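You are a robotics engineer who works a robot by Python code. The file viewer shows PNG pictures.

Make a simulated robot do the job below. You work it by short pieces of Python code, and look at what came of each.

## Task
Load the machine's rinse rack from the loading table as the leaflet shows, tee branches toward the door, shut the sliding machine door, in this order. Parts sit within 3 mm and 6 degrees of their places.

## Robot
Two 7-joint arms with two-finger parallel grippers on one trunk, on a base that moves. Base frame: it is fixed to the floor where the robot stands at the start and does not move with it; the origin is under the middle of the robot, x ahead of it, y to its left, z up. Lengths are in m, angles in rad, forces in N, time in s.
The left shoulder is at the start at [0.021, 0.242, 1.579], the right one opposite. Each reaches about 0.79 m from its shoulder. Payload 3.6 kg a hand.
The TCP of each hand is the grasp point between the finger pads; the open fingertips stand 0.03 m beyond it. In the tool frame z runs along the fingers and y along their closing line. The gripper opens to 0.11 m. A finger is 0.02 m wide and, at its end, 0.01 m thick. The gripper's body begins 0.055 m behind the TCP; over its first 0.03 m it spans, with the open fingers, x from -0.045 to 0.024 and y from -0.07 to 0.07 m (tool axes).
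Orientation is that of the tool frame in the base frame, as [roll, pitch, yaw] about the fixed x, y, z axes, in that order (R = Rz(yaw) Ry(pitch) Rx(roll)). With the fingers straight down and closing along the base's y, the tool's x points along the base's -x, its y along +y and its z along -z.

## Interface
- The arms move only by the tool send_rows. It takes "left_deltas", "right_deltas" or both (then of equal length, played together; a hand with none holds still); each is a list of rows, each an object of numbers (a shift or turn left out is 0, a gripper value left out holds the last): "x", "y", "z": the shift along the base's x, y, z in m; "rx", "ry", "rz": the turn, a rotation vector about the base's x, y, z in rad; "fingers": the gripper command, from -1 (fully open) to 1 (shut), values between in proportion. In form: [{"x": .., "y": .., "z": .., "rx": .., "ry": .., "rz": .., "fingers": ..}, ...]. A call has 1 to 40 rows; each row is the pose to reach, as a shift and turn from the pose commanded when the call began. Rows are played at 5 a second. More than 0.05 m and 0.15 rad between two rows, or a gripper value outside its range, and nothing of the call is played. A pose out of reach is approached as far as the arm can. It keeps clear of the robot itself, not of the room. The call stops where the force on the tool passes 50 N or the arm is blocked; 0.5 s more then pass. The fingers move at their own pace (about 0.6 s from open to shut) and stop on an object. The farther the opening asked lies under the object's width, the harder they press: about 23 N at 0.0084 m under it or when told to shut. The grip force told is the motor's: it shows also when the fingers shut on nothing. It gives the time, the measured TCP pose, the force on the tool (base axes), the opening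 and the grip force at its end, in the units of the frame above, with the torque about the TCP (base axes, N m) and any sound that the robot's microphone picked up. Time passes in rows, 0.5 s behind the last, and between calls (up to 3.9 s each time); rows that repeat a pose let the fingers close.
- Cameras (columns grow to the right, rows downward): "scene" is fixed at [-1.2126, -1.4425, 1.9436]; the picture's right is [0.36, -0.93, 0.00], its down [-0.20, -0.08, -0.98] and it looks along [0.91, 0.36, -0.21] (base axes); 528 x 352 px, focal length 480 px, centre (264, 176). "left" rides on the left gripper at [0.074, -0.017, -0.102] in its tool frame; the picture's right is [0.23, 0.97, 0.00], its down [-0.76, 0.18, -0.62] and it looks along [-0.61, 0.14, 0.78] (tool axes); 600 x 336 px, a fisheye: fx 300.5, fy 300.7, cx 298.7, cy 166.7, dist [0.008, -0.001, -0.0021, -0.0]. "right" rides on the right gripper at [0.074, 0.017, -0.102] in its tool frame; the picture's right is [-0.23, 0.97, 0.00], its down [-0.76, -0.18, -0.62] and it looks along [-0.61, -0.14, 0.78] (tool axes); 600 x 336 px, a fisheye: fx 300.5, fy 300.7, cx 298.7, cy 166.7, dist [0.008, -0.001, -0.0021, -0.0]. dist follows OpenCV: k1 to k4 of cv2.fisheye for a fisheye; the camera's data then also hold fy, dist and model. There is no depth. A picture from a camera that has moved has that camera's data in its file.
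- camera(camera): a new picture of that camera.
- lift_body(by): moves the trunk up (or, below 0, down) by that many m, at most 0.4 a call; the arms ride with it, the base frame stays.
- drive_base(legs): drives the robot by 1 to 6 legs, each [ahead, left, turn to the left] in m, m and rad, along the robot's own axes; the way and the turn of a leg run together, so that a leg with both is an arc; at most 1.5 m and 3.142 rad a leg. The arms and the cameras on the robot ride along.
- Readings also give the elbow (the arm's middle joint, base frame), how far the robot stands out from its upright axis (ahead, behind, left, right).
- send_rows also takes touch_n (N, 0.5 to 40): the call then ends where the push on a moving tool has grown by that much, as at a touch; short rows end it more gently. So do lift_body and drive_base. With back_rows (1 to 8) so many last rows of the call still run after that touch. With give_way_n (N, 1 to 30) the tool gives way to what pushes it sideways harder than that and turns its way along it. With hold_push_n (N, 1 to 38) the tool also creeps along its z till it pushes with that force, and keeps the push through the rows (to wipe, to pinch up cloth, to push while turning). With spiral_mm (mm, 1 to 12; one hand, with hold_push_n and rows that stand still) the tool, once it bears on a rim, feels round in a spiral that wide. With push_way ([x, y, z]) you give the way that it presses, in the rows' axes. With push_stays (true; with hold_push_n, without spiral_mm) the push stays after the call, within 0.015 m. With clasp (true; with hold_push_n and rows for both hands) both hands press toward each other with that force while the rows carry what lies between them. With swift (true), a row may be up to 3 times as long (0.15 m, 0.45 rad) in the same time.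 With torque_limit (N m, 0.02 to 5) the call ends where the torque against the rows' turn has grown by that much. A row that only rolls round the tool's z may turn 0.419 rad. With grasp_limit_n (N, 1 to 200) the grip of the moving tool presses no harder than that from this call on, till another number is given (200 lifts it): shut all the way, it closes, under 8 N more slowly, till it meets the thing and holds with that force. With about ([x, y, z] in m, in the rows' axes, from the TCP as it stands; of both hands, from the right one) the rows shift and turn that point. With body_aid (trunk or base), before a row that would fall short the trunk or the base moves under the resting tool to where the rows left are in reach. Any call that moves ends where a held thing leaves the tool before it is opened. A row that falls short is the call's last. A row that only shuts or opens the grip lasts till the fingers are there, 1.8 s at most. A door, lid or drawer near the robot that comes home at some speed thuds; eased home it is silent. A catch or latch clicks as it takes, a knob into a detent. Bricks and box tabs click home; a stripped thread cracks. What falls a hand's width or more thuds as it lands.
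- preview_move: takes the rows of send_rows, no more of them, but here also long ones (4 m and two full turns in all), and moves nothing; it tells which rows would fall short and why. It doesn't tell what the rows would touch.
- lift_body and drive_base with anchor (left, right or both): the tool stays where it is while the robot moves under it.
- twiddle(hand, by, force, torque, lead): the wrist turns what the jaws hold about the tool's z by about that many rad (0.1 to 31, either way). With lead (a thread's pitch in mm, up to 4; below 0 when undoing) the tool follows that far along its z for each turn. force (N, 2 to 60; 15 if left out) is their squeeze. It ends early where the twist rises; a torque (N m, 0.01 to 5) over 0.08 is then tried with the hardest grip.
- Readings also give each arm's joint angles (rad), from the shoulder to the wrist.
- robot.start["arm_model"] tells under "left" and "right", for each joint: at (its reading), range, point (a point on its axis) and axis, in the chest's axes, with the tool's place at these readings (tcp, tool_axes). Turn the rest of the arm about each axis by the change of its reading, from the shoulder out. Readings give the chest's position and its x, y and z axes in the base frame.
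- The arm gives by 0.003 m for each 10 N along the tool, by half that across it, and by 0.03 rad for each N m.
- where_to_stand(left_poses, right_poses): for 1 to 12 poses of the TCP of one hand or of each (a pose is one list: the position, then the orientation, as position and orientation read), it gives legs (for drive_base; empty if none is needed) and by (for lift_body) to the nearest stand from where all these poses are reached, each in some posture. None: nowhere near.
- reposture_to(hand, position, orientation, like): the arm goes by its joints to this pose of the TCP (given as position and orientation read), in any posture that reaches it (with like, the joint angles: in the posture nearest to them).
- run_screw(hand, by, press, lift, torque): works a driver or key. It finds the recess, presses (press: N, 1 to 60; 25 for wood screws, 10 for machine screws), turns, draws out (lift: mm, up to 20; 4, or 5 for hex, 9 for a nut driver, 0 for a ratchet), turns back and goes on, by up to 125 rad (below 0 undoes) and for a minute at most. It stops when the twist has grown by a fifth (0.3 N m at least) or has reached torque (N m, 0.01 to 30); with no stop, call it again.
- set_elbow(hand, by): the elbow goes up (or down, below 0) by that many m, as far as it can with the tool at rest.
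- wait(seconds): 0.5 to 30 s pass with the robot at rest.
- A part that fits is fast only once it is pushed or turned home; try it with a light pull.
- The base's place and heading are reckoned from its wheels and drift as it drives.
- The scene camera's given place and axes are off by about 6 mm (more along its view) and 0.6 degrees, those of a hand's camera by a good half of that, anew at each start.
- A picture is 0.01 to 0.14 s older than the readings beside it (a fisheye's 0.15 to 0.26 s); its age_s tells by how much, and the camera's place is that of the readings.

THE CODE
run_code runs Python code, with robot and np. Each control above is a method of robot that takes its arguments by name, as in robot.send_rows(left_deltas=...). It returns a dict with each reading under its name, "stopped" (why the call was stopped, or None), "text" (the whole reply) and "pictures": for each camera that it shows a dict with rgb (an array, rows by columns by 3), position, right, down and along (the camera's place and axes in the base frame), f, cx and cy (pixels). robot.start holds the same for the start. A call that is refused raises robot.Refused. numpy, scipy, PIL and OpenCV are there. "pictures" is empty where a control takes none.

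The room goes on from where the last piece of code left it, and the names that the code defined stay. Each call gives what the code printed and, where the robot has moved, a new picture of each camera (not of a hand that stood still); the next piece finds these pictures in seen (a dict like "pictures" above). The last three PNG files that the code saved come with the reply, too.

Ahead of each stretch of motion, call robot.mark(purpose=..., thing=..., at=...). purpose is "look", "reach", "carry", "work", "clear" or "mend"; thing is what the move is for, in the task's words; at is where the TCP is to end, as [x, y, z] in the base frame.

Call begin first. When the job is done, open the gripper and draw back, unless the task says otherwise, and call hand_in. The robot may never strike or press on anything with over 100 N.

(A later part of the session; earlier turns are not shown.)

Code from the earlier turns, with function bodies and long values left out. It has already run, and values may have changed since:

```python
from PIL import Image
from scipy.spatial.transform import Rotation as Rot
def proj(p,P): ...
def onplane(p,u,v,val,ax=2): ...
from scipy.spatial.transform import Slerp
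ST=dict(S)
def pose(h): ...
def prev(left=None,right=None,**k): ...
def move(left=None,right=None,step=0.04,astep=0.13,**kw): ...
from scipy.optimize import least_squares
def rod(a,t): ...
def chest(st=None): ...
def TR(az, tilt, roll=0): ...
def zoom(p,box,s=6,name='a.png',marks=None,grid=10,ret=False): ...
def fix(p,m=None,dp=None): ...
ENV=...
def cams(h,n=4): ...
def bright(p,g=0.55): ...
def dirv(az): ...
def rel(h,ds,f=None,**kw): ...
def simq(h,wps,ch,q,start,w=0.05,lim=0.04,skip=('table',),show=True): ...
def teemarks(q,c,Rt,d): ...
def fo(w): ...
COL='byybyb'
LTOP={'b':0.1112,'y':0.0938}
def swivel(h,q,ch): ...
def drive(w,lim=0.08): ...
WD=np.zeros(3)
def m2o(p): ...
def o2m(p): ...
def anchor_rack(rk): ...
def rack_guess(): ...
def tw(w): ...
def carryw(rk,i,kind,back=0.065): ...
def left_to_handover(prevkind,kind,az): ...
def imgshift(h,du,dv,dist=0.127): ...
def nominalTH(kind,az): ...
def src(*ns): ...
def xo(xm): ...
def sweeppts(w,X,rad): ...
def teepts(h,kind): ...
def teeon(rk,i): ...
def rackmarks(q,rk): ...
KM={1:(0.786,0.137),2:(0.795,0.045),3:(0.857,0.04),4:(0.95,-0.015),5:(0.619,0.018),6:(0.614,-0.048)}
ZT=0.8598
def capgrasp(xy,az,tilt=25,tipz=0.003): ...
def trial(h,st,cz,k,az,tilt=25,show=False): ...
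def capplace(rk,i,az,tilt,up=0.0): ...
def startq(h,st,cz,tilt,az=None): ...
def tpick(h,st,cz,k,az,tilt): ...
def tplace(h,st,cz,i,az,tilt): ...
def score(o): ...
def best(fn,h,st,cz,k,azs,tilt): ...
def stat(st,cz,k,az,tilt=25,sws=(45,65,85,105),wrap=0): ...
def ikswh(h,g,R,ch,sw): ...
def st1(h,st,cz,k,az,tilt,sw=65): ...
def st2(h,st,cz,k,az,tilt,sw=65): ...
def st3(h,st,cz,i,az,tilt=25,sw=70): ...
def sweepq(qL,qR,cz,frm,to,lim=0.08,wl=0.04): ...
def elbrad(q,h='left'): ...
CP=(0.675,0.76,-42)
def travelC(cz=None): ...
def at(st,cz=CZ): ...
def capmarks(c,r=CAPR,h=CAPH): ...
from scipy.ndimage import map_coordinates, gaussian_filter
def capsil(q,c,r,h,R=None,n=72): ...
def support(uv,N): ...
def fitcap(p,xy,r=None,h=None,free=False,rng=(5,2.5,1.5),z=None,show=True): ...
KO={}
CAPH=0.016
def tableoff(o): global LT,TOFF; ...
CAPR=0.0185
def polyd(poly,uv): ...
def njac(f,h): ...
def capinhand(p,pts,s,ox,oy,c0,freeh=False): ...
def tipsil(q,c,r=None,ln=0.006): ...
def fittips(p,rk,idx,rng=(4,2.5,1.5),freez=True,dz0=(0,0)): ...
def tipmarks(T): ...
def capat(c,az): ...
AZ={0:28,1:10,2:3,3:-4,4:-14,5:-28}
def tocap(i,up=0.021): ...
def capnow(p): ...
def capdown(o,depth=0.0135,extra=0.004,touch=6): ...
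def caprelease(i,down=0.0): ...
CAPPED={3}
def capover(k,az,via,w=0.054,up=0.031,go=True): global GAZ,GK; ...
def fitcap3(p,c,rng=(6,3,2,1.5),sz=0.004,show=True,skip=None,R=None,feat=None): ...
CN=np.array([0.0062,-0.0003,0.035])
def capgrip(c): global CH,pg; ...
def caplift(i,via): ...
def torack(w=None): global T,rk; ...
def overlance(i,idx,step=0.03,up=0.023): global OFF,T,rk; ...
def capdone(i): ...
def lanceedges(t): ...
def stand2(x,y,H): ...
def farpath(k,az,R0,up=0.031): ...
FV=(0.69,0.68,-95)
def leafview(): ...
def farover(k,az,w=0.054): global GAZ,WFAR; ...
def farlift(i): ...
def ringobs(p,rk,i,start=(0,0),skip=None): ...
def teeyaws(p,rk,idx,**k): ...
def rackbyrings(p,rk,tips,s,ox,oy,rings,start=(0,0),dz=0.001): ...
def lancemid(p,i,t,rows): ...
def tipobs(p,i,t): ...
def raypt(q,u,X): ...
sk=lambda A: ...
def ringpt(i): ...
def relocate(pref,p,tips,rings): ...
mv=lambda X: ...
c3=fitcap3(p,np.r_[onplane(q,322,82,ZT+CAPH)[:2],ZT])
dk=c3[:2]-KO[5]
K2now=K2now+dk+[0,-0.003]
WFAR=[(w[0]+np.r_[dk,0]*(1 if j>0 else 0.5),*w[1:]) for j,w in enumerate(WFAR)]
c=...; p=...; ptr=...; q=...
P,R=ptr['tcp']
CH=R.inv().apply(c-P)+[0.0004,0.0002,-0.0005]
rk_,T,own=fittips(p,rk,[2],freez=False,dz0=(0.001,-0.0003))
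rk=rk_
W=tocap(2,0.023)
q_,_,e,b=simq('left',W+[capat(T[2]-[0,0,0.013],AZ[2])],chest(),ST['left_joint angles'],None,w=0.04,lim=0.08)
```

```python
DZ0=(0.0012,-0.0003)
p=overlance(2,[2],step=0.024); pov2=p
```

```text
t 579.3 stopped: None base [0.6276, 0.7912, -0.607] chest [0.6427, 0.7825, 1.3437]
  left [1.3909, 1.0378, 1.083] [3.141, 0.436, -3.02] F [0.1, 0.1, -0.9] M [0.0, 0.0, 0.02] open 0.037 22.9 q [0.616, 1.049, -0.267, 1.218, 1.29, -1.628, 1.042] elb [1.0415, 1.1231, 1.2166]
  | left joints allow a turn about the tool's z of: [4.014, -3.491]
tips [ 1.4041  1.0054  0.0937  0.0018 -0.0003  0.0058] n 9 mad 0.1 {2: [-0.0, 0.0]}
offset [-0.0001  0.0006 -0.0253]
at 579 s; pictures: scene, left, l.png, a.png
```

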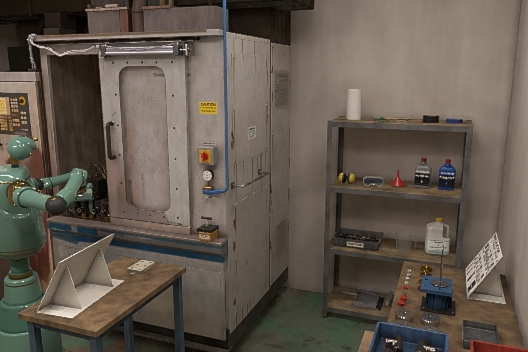

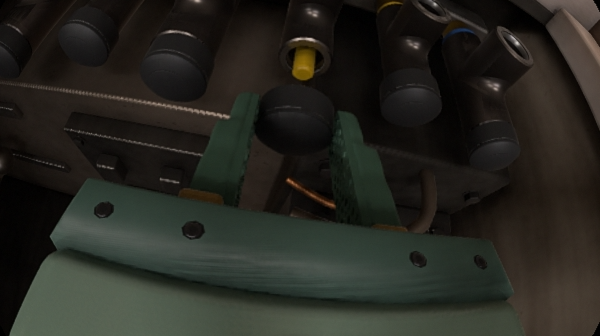

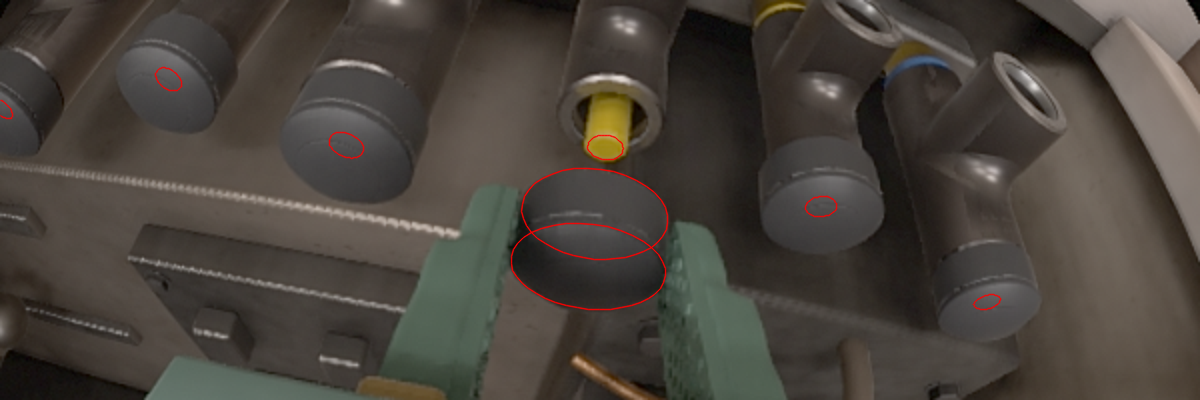

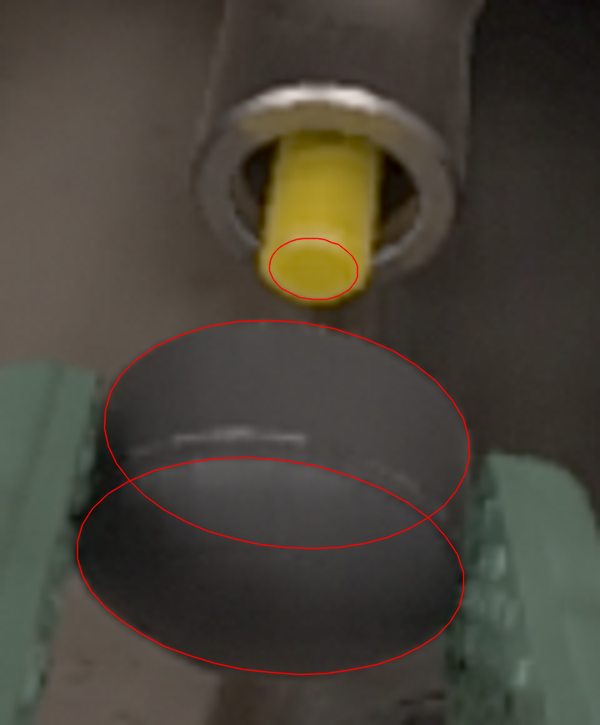

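```python
p=cams('left',16); q=fix(p); pov2=p
def capedges(p,T,idx,rg=3):
    q=fix(p); im=p['f32'].astype(float); S_=im.sum(2)+10; F=gaussian_filter((im[...,0]-im[...,2])/S_*100,0.8); E=[]
    for i in idx:
        c=T[i]-[0,0,0.0115]; uv=capsil(q,c,CAPR,CAPH,n=240); u=proj(q,c+[0,0,CAPH])-proj(q,c); a0=np.arctan2(u[1],u[0])
        for a in a0+np.radians(np.arange(-80,81,10)):
            n=np.array([np.cos(a),np.sin(a)]); pt=uv[(uv@n).argmax()]; ts=np.arange(-rg,rg+.01,0.1); S=pt+ts[:,None]*n
            if S[:,0].min()<2: continue
            g=np.gradient(map_coordinates(F,[S[:,1],S[:,0]],order=3,mode='nearest')); j=g.argmax()
            if 0<j<len(ts)-1: E.append((i,n,S[j]@n))
    return E
def fitcapsrack(p,T,idx,tip=None):
    q=fix(p); x=np.zeros(6); ctr=T.mean(0); ut=tipobs(p,tip,T[tip]) if tip is not None else None
    mv=lambda y:(T-ctr)@rod(np.array([0,0,1.]),y[3]).T+ctr+y[:3]
    for rg in (4,2.5,2):
        E=capedges(p,mv(x),idx,rg)
        def f(y):
            TT=mv(y); U={i:capsil(q,TT[i]-[0,0,0.0115-y[4]],CAPR+y[5],CAPH,n=120) for i in idx}
            return np.r_[[(U[i]@n).max()-o for i,n,o in E],4*(proj(q,TT[tip])-ut) if tip is not None else [],y[3]/0.02,y[4]/0.001,y[5]/0.0005]
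        so=least_squares(f,x,x_scale=1e-3,loss='soft_l1',f_scale=0.6,jac=njac(f,[1e-4,1e-4,1e-4,1e-3,1e-4,1e-4])); x=so.x
    print('x',x.round(4),'n',len(E),'mad',np.median(np.abs(so.fun)).round(2)); return mv(x)
T2=fitcapsrack(p,T,[0,1,3,4],2); print(T2[2]-capnow(p))
M=[]
for i in (0,1,3,4): M+=capmarks(T2[i]-[0,0,0.0115],r=CAPR,h=CAPH)
zoom(bright(q,0.5),(40,0,540,190),2,'l.png',grid=0,marks=M)
```

```text
x [ 0.0004  0.0005 -0.0005  0.0021  0.0001  0.0001] n 66 mad 0.43
[ 0.0002  0.0011 -0.0257]
at 579 s; pictures: l.png
```

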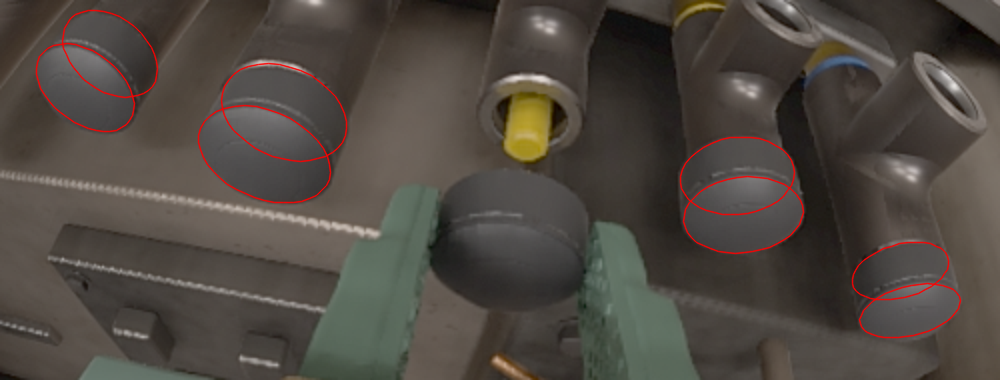

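```python
T=T2; o=np.array([0.0007,0.0006]); d=0.0255; P0=pose('left')[0]
ds=[(*o,-z) for z in (0.003,0.008,0.013,0.018,0.022)]
for j,(z,rad) in enumerate([(0.0245,0.0),(0.0258,0.8),(0.0266,1.3),(0.0273,1.5),(0.028,1.5),(0.0287,1.5),(0.0294,1.2)]):
    a=j*1.15; ds.append((o[0]+rad/1000*np.cos(a),o[1]+rad/1000*np.sin(a),-z))
ds+=[(*o,-z) for z in (0.0315,0.0345,0.037,0.039,0.041,0.0425)]
r=rel('left',ds,touch_n=7); print('past the tip by',P0[2]-pose('left')[0][2]-d)
p=cams('left',12); q=fix(p); pseat=p
zoom(bright(q,0.55),(100,0,500,180),3,'l.png',grid=0,marks=capmarks(capnow(p),r=CAPR,h=CAPH))
```

```text
t 583.5 stopped: stopped in row 18 (left hand): the force on the tool changed by as much as was asked; the commanded pose now lies on the row's line, as far along as the tool got base [0.6276, 0.7912, -0.607] chest [0.6422, 0.7825, 1.3436]
  left [1.3912, 1.0379, 1.0463] [-3.138, 0.439, -3.017] F [-1.0, 0.5, -0.8] M [0.02, 0.02, 0.02] open 0.037 23.3 q [0.576, 1.012, -0.276, 1.164, 1.225, -1.515, 0.991] elb [1.0345, 1.1175, 1.2077]
  | left joints allow a turn about the tool's z of: [4.014, -3.491]
  | stopped in row 18 (left hand): the force on the tool changed by as much as was asked; the commanded pose now lies on the row's line, as far along as the tool got
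past the tip by 0.011199999999999957
at 584 s; pictures: scene, left, l.png
```

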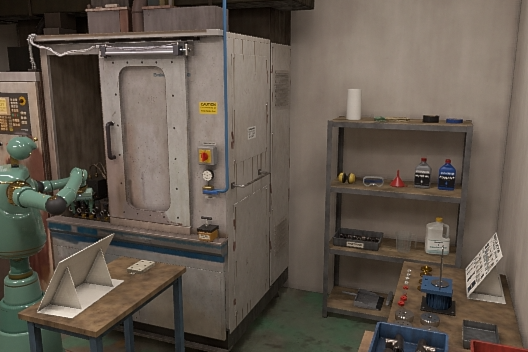

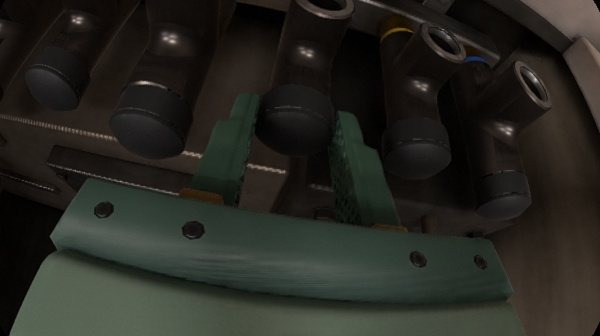

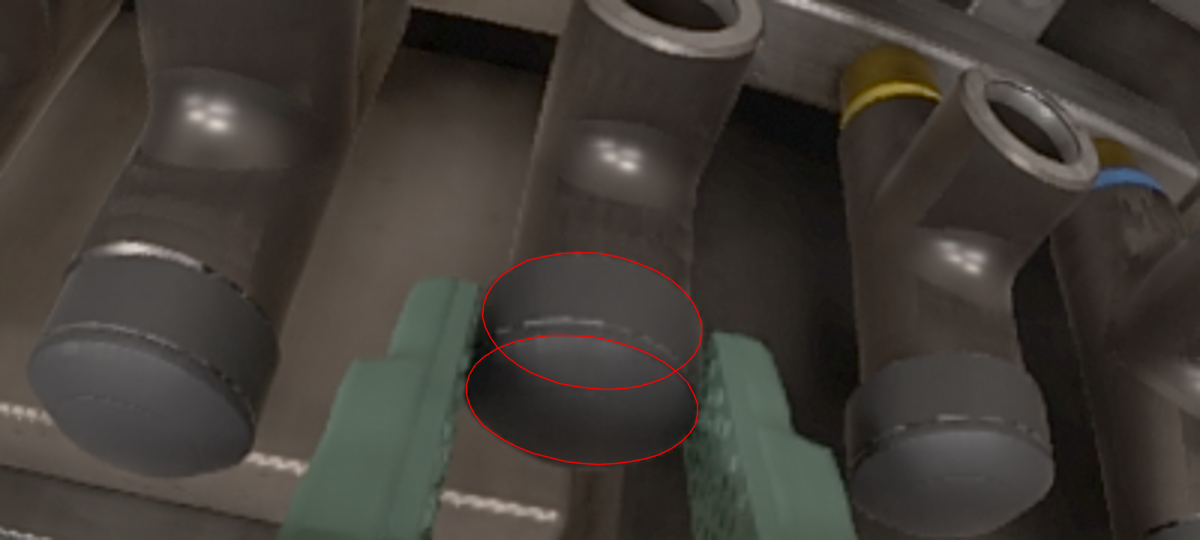

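```python
P,R=pose('left'); z=R.apply([0,0,1]); f1=fo(0.048); dW=np.degrees(WD[2])
W=[(P,R,f1),(P,R,f1),(P-0.035*z,R,f1,0.018),(m2o([1.325,0.895,1.18]),TR(dW,25),fo(0.08))]
simq('left',W,chest(),ST['left_joint angles'],None,w=0.08,lim=0.05)
robot.mark(purpose='clear',thing='cap',at=[float(v) for v in W[-1][0]])
r=move(left=W); CAPPED.add(2)
p=cams('left',16); q=fix(p); pfin=p
zoom(bright(q,0.55),(100,0,520,160),3,'l.png',grid=0)
```

```text
left n 10 err 0.0003 q [ 0.36  1.42 -0.15  1.97  1.72 -1.91  1.69] elb [1.02 1.21 1.3 ] jm 3 0.55 q6max -1.56 {}
t 586.2 stopped: None base [0.6275, 0.7912, -0.607] chest [0.6424, 0.7826, 1.3437]
  left [1.2683, 0.9882, 1.1809] [-3.14, 0.437, -3.058] F [-0.1, 0.2, 0.3] M [-0.01, -0.01, 0.01] open 0.0797 0.0 q [0.307, 1.454, -0.148, 1.918, 1.693, -1.812, 1.609] elb [1.0054, 1.2028, 1.3093]
  | left joints allow a turn about the tool's z of: [4.712, -1.396]
at 586 s; pictures: scene, left, l.png
```

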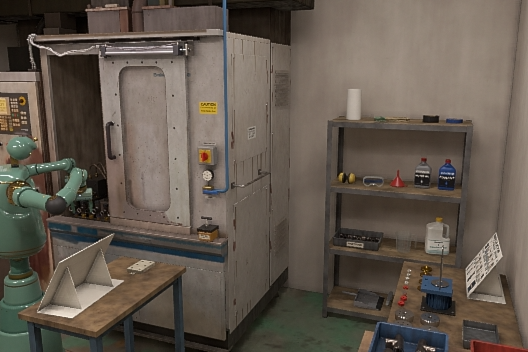

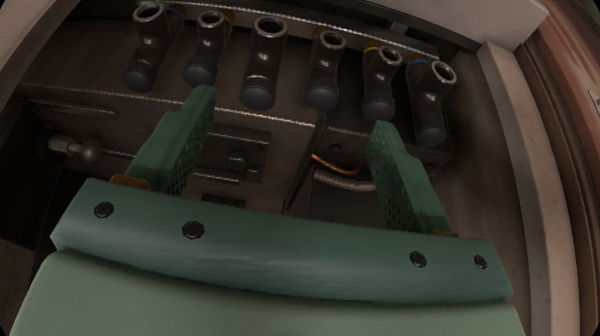

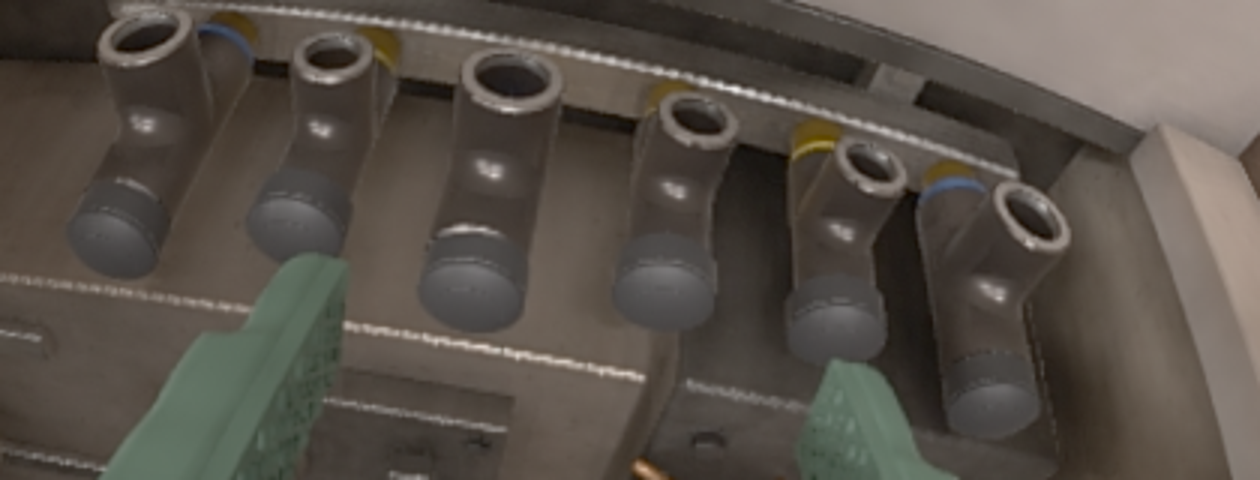

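```python
T3=fitcapsrack(p,T,[0,1,2,3,4,5]); ctr=T3[:,:2].mean(0); dv=T3[5,:2]-T3[0,:2]; yaw=np.arctan2(dv[0],-dv[1]); rkf=np.r_[ctr,yaw,rk[3:]]; print(rkf,rk,(T3[:,2]-0.9297-[LTOP[c] for c in COL]).round(4))
E=capedges(p,T3,range(6),2.5)
for i in range(6):
    U=capsil(q,T3[i]-[0,0,0.0115],CAPR,CAPH,n=120); N=np.array([n for j,n,o in E if j==i]); rr=np.array([o-(U@n).max() for j,n,o in E if j==i])
    s=least_squares(lambda y:N@y-rr,[0,0],loss='soft_l1',f_scale=0.4).x; print(i,'cap off (mm, across / up in picture)',(s*np.linalg.norm(T3[i]-q['position'])/0.3005).round(1))
teeyaws(p,rkf,range(6),skip=sk)
M=[]
for i in range(6):
    c,Rt,d=teeon(rkf,i); M+=capmarks(T3[i]-[0,0,0.0115],r=CAPR,h=CAPH)+[c+Rt.apply(np.c_[np.full(40,d['b']),d['r']*np.cos(np.linspace(0,2*np.pi,40)),d['r']*np.sin(np.linspace(0,2*np.pi,40))])]+teemarks(q,c,Rt,d)[:1]
zoom(bright(q,0.55),(115,0,295,120),7,'l.png',grid=0,marks=M); zoom(bright(q,0.55),(290,15,470,155),7,'a.png',grid=0,marks=M)
```

```text
x [-0.0001 -0.0005  0.001  -0.0034 -0.     -0.0001] n 97 mad 0.31
[1.4043 1.0055 0.0924 0.0681 0.9297] [1.4041 1.0054 0.0937 0.0681 0.9297] [0.002  0.0023 0.0023 0.002  0.0023 0.002 ]
0 cap off (mm, across / up in picture) [ 0.2 -0.1]
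1 cap off (mm, across / up in picture) [-0.1  0. ]
2 cap off (mm, across / up in picture) [-0.1  0.1]
3 cap off (mm, across / up in picture) [-0.1 -1. ]
4 cap off (mm, across / up in picture) [0.1 0.2]
5 cap off (mm, across / up in picture) [ 0.2 -0.1]
yaw deg, dz mm {0: (0.3, 2.5), 1: (-0.9, 1.0), 2: (1.0, 1.4), 3: (1.5, 4.1), 4: (0.1, 4.3), 5: (3.4, 4.9)}
at 586 s; pictures: l.png, a.png
```

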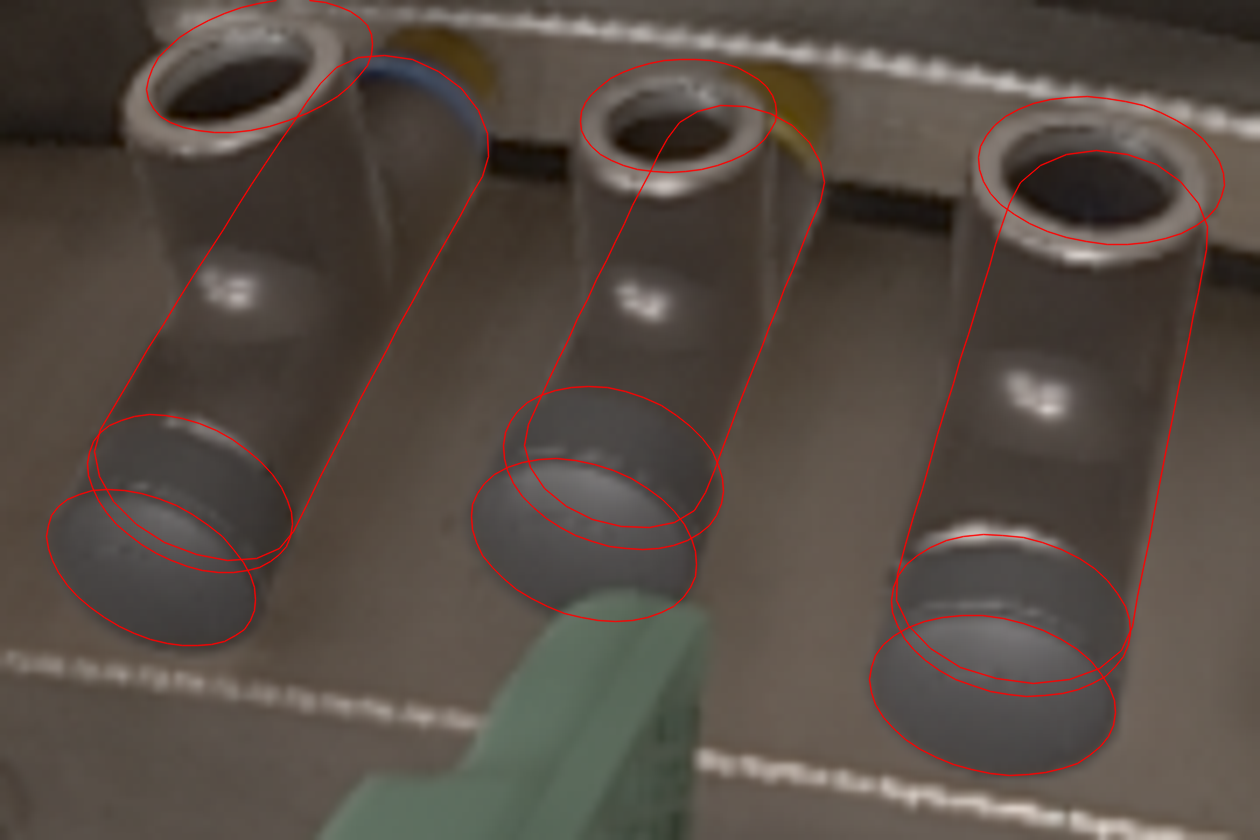

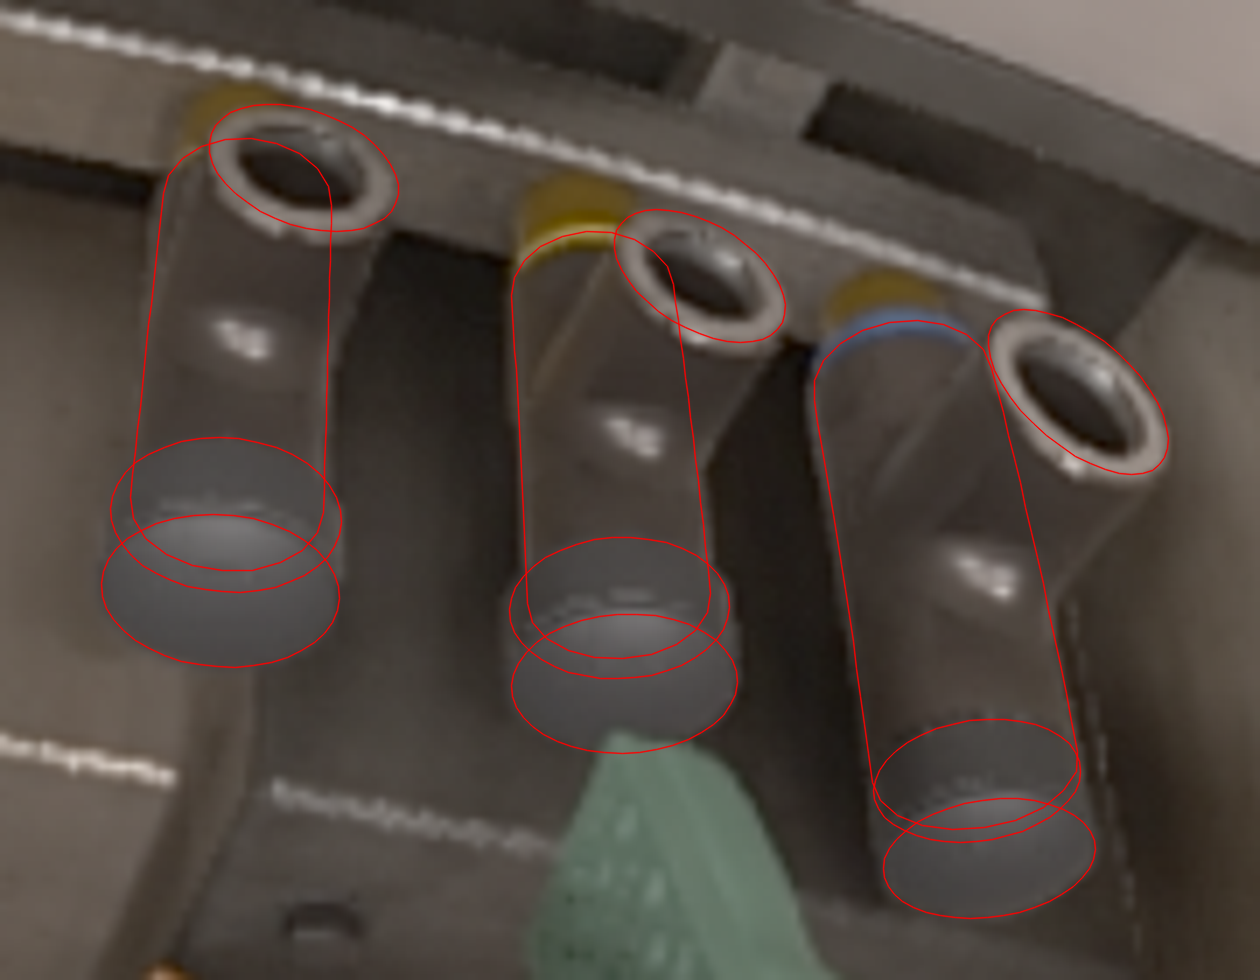

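```python
rk=rkf; anchor_rack(rk); dW=np.degrees(WD[2])
P,R=pose('left'); q0=ST['left_joint angles']
for tilt,zz,az in [(60,1.47,-5),(75,1.5,-5),(90,1.5,-5),(60,1.5,-12),(75,1.46,-10),(50,1.46,-5)]:
    Rh=TR(az+dW,tilt); z=Rh.apply([0,0,1]); g=m2o([1.295,0.62,zz]); e=m2o([1.295,1.11,zz])
    print(tilt,zz,az); q1,s1,_,_=simq('left',[(m2o([1.23,0.76,1.33]),Slerp([0,1],Rot.concatenate([R,Rh]))(0.55)),(g-0.09*dirv(az+dW),Rh)],chest(),q0,None,w=0.07,lim=0.05)
    simq('left',[(g,Rh),(e,Rh)],chest(),q1,s1,w=0.03,lim=0.05,skip=('table','handle'))
ps=cams('scene',8); zoom(bright(ps,0.7),(40,20,200,240),5,'s.png',grid=0)
```

```text
drift [ 0.0245 -0.0154  0.0844] robot on map [0.6689 0.7529] -39.6
60 1.47 -5
left n 13 err 0.0003 q [ 2.12  0.61 -1.42  1.87  2.24 -2.81  2.76] elb [1.09 0.97 1.47] jm 5 0.05 q6max -2.06 {'handle': (0.033, 25, 7)}
left n 18 err 0.0003 q [ 1.55  2.06 -0.73  1.88  1.89 -1.61  0.89] elb [0.86 1.29 1.37] jm 5 0.05 q6max -1.61 {'door': (0.015, 21, 2), 'ctrl': (0.044, 21, 17), 'jamb': (0.038, 21, 16)}
75 1.5 -5
left n 14 err 0.0003 q [ 2.15  0.61 -1.48  1.95  2.   -2.81  2.73] elb [1.09 0.97 1.48] jm 5 0.05 q6max -2.03 {'handle': (0.03, 25, 7)}
left n 18 err 0.0002 q [ 1.71  2.09 -0.83  1.97  1.66 -1.37  0.84] elb [0.85 1.29 1.34] jm 5 0.05 q6max -1.37 {'door': (0.013, 21, 2), 'ctrl': (0.044, 21, 17), 'jamb': (0.036, 21, 16)}
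90 1.5 -5
left n 14 err 0.0003 q [ 2.13  0.63 -1.59  2.07  1.72 -2.81  2.75] elb [1.09 0.98 1.47] jm 5 0.05 q6max -2.0 {'handle': (0.028, 25, 7)}
left n 18 err 0.0002 q [ 2.16  2.11 -1.19  2.09  1.35 -1.2   0.78] elb [0.87 1.28 1.28] jm 3 0.18 q6max -1.2 {'door': (0.012, 21, 2), 'ctrl': (0.044, 21, 17), 'jamb': (0.035, 21, 16)}
60 1.5 -12
left n 14 err 0.0003 q [ 2.05  0.65 -1.23  1.87  2.2  -2.81  2.56] elb [1.1  0.98 1.46] jm 5 0.05 q6max -2.04 {'handle': (0.035, 21, 12)}
left n 18 err 0.0003 q [ 0.76  1.33  0.8   1.74  2.18 -2.81  1.26] elb [1.02 1.2  1.31] jm 5 0.05 q6max -2.58 {'door': (0.013, 21, 2), 'ctrl': (0.047, 21, 17), 'jamb': (0.036, 21, 16)}
75 1.46 -10
left n 13 err 0.0003 q [ 1.96  0.69 -1.35  2.1   1.88 -2.81  2.69] elb [1.11 0.99 1.43] jm 5 0.05 q6max -2.01 {'handle': (0.033, 25, 7)}
left n 18 err 0.0002 q [ 1.65  2.24 -0.97  2.01  1.68 -1.05  0.66] elb [0.81 1.29 1.35] jm 5 0.1 q6max -1.05 {'door': (0.011, 21, 2), 'ctrl': (0.046, 21, 17), 'jamb': (0.034, 21, 16)}
50 1.46 -5
left n 13 err 0.0003 q [ 2.1   0.61 -1.38  1.78  2.38 -2.81  2.75] elb [1.09 0.97 1.47] jm 5 0.05 q6max -2.08 {'handle': (0.035, 25, 7)}
left n 18 err 0.0002 q [ 1.62  1.91 -0.68  1.78  2.04 -2.01  1.03] elb [0.91 1.28 1.36] jm 5 0.05 q6max -2.01 {'door': (0.018, 21, 2), 'ctrl': (0.045, 21, 17), 'jamb': (0.041, 21, 16)}
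at 586 s; pictures: s.png
```

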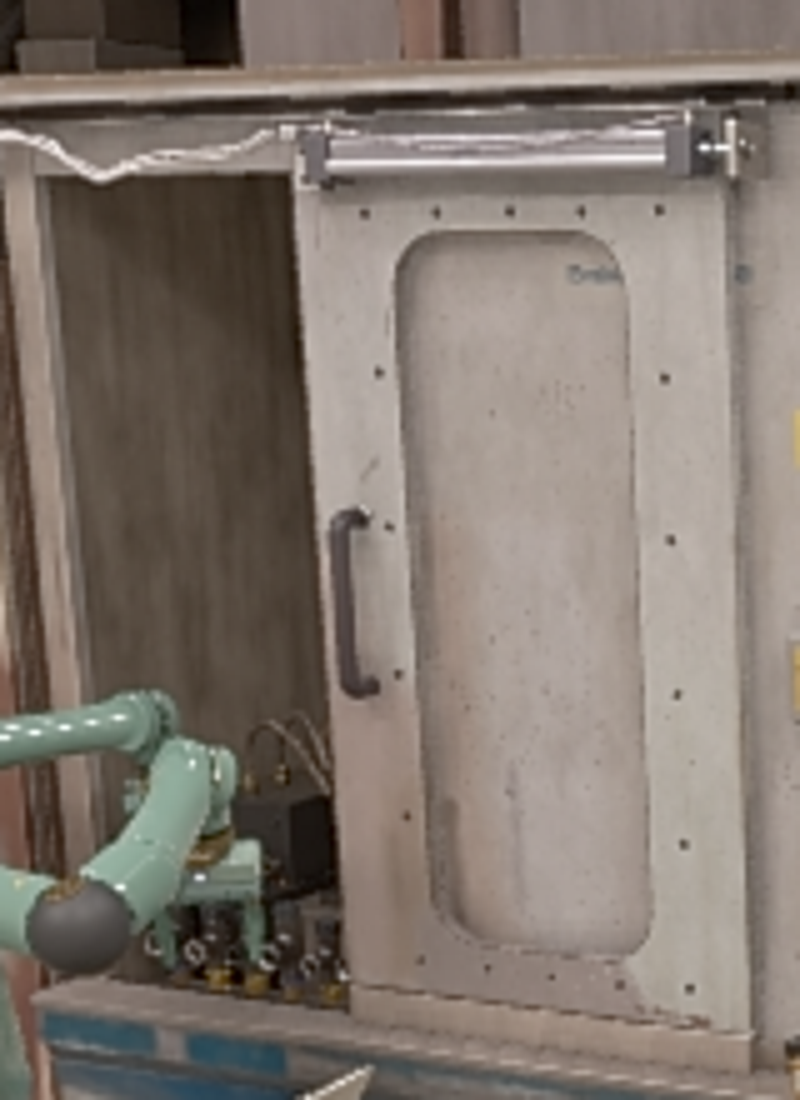

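```python
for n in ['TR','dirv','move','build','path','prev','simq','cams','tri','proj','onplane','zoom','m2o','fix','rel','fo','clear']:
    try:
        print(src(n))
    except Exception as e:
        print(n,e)
print(ENV)
print(WD,dW)
p=robot.camera(camera='scene')
print(p['text'])
```

```text
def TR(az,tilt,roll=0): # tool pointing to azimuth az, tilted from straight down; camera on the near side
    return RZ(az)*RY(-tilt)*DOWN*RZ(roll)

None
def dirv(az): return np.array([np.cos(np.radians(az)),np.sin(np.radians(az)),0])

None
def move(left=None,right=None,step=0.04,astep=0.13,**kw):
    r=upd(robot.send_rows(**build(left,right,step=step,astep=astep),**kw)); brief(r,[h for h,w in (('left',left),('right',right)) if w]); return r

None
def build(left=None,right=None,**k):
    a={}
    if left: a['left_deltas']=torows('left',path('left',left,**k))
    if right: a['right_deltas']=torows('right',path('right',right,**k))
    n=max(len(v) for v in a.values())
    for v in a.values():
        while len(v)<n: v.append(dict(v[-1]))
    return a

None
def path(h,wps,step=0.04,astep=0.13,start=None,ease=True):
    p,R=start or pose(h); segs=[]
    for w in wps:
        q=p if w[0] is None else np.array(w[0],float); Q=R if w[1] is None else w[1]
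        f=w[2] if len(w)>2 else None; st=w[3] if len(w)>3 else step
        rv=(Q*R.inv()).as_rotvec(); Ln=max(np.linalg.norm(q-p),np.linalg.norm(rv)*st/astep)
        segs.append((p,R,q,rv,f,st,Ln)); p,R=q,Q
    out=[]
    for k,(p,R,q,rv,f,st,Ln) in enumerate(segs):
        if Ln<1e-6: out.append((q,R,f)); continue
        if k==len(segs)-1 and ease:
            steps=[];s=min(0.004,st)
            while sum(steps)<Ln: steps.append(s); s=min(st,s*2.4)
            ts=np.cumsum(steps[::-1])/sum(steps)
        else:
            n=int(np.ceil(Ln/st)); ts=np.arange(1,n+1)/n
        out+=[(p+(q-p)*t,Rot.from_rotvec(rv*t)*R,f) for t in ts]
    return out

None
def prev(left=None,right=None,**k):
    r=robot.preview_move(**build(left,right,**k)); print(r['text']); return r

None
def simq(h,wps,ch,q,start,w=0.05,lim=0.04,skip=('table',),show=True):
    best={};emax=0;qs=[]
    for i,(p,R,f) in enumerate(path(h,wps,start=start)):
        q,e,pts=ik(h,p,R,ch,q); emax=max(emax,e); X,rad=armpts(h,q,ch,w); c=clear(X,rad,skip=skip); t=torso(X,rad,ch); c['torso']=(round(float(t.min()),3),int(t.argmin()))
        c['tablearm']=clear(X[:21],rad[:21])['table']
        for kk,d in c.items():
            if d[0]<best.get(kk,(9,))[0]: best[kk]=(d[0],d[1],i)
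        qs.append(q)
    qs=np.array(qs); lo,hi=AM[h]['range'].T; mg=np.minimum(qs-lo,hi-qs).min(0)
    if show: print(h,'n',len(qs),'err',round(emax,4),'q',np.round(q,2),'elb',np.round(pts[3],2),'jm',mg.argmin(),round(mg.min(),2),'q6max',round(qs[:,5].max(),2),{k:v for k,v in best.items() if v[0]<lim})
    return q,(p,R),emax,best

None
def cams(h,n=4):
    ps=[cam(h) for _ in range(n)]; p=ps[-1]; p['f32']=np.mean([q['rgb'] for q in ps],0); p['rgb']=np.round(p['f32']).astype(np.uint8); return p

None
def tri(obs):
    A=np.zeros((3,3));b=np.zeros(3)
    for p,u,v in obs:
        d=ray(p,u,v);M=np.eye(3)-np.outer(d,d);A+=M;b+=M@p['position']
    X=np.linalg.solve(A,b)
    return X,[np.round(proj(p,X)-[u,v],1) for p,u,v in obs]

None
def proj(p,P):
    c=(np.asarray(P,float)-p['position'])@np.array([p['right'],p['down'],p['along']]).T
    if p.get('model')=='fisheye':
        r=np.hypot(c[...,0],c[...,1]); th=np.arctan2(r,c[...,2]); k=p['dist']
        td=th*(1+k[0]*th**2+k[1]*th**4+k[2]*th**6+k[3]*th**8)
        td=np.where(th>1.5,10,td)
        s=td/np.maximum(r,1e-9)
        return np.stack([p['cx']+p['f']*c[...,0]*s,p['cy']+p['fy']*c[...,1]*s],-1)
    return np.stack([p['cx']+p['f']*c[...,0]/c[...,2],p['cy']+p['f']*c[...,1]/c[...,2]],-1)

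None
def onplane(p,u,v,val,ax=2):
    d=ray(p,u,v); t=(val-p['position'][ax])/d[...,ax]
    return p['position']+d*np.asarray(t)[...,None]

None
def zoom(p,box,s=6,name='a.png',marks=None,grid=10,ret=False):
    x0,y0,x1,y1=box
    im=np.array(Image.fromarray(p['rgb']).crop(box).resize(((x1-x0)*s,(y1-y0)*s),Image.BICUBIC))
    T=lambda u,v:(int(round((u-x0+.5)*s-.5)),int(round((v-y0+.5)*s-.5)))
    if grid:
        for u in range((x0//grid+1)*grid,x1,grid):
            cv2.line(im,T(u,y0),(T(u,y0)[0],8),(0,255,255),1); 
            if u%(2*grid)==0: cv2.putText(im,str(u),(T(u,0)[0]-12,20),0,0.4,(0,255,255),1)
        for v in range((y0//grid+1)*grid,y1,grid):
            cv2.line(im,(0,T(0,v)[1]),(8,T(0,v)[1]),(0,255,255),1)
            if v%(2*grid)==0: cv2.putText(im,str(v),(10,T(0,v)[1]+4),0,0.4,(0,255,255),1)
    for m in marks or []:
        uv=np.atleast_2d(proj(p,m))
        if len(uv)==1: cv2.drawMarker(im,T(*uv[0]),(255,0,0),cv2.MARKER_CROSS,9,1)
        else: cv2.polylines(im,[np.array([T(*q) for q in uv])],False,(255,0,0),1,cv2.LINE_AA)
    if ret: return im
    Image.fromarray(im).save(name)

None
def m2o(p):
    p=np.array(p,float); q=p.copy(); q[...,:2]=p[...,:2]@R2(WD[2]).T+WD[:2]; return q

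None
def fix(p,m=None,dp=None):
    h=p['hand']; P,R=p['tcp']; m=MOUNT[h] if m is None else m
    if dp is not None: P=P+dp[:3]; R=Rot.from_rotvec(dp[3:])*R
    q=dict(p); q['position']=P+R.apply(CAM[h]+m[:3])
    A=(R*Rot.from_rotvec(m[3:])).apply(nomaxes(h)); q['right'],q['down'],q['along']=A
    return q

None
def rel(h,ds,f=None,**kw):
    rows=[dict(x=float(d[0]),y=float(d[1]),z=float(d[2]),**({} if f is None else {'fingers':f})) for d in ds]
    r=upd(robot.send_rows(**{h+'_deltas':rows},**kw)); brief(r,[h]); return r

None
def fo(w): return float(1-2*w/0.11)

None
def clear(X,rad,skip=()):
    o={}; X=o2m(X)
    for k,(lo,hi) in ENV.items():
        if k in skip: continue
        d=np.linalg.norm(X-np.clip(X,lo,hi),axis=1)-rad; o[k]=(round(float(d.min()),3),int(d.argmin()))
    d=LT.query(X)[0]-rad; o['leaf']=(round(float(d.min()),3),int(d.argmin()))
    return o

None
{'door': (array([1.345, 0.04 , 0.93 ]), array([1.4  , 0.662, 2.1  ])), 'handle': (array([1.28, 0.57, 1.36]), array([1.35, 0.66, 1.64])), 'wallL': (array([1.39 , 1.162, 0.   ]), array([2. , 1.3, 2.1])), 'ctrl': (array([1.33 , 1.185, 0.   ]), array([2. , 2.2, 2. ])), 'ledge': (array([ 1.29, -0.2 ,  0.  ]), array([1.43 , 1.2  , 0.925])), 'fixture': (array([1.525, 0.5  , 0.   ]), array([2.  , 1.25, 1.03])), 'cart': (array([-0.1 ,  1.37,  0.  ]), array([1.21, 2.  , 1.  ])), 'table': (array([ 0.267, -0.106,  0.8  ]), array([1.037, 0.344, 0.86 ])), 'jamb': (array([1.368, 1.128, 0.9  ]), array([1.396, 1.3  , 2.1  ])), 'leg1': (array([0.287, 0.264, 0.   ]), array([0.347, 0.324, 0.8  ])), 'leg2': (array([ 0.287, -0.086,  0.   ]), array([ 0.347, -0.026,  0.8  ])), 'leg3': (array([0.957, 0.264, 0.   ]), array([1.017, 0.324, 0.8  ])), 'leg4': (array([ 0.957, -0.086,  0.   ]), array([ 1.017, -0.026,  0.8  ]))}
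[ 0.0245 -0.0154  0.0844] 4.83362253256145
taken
at 586 s; pictures: none, as the robot has not moved
```

```python
ps=robot.camera(camera='scene')['pictures']['scene']
Image.fromarray(ps['rgb']).resize((1584,1056),Image.BICUBIC).save('a.png')
pl=cams('left',4)
Image.fromarray(pl['rgb']).resize((1200,672),Image.BICUBIC).save('b.png')
pr=cams('right',4)
Image.fromarray(pr['rgb']).resize((1200,672),Image.BICUBIC).save('c.png')
print(pose('left'),pose('right'),chest())
```

```text
(array([1.2683, 0.9882, 1.1809]), Rotation.from_matrix(array([[-0.9029, -0.0828,  0.4219],
                            [-0.0756,  0.9966,  0.0338],
                            [-0.4232, -0.0014, -0.906 ]]))) (array([0.7635, 0.4132, 1.2347]), Rotation.from_matrix(array([[-0.7333, -0.6524,  0.1913],
                            [-0.6298,  0.7579,  0.1703],
                            [-0.2561,  0.0044, -0.9666]]))) (array([0.6424, 0.7826, 1.3437]), array([[ 0.8202,  0.571 ,  0.0369],
       [-0.5704,  0.821 , -0.0255],
       [-0.0449, -0.0001,  0.999 ]]))
at 586 s; pictures: a.png, b.png, c.png
```

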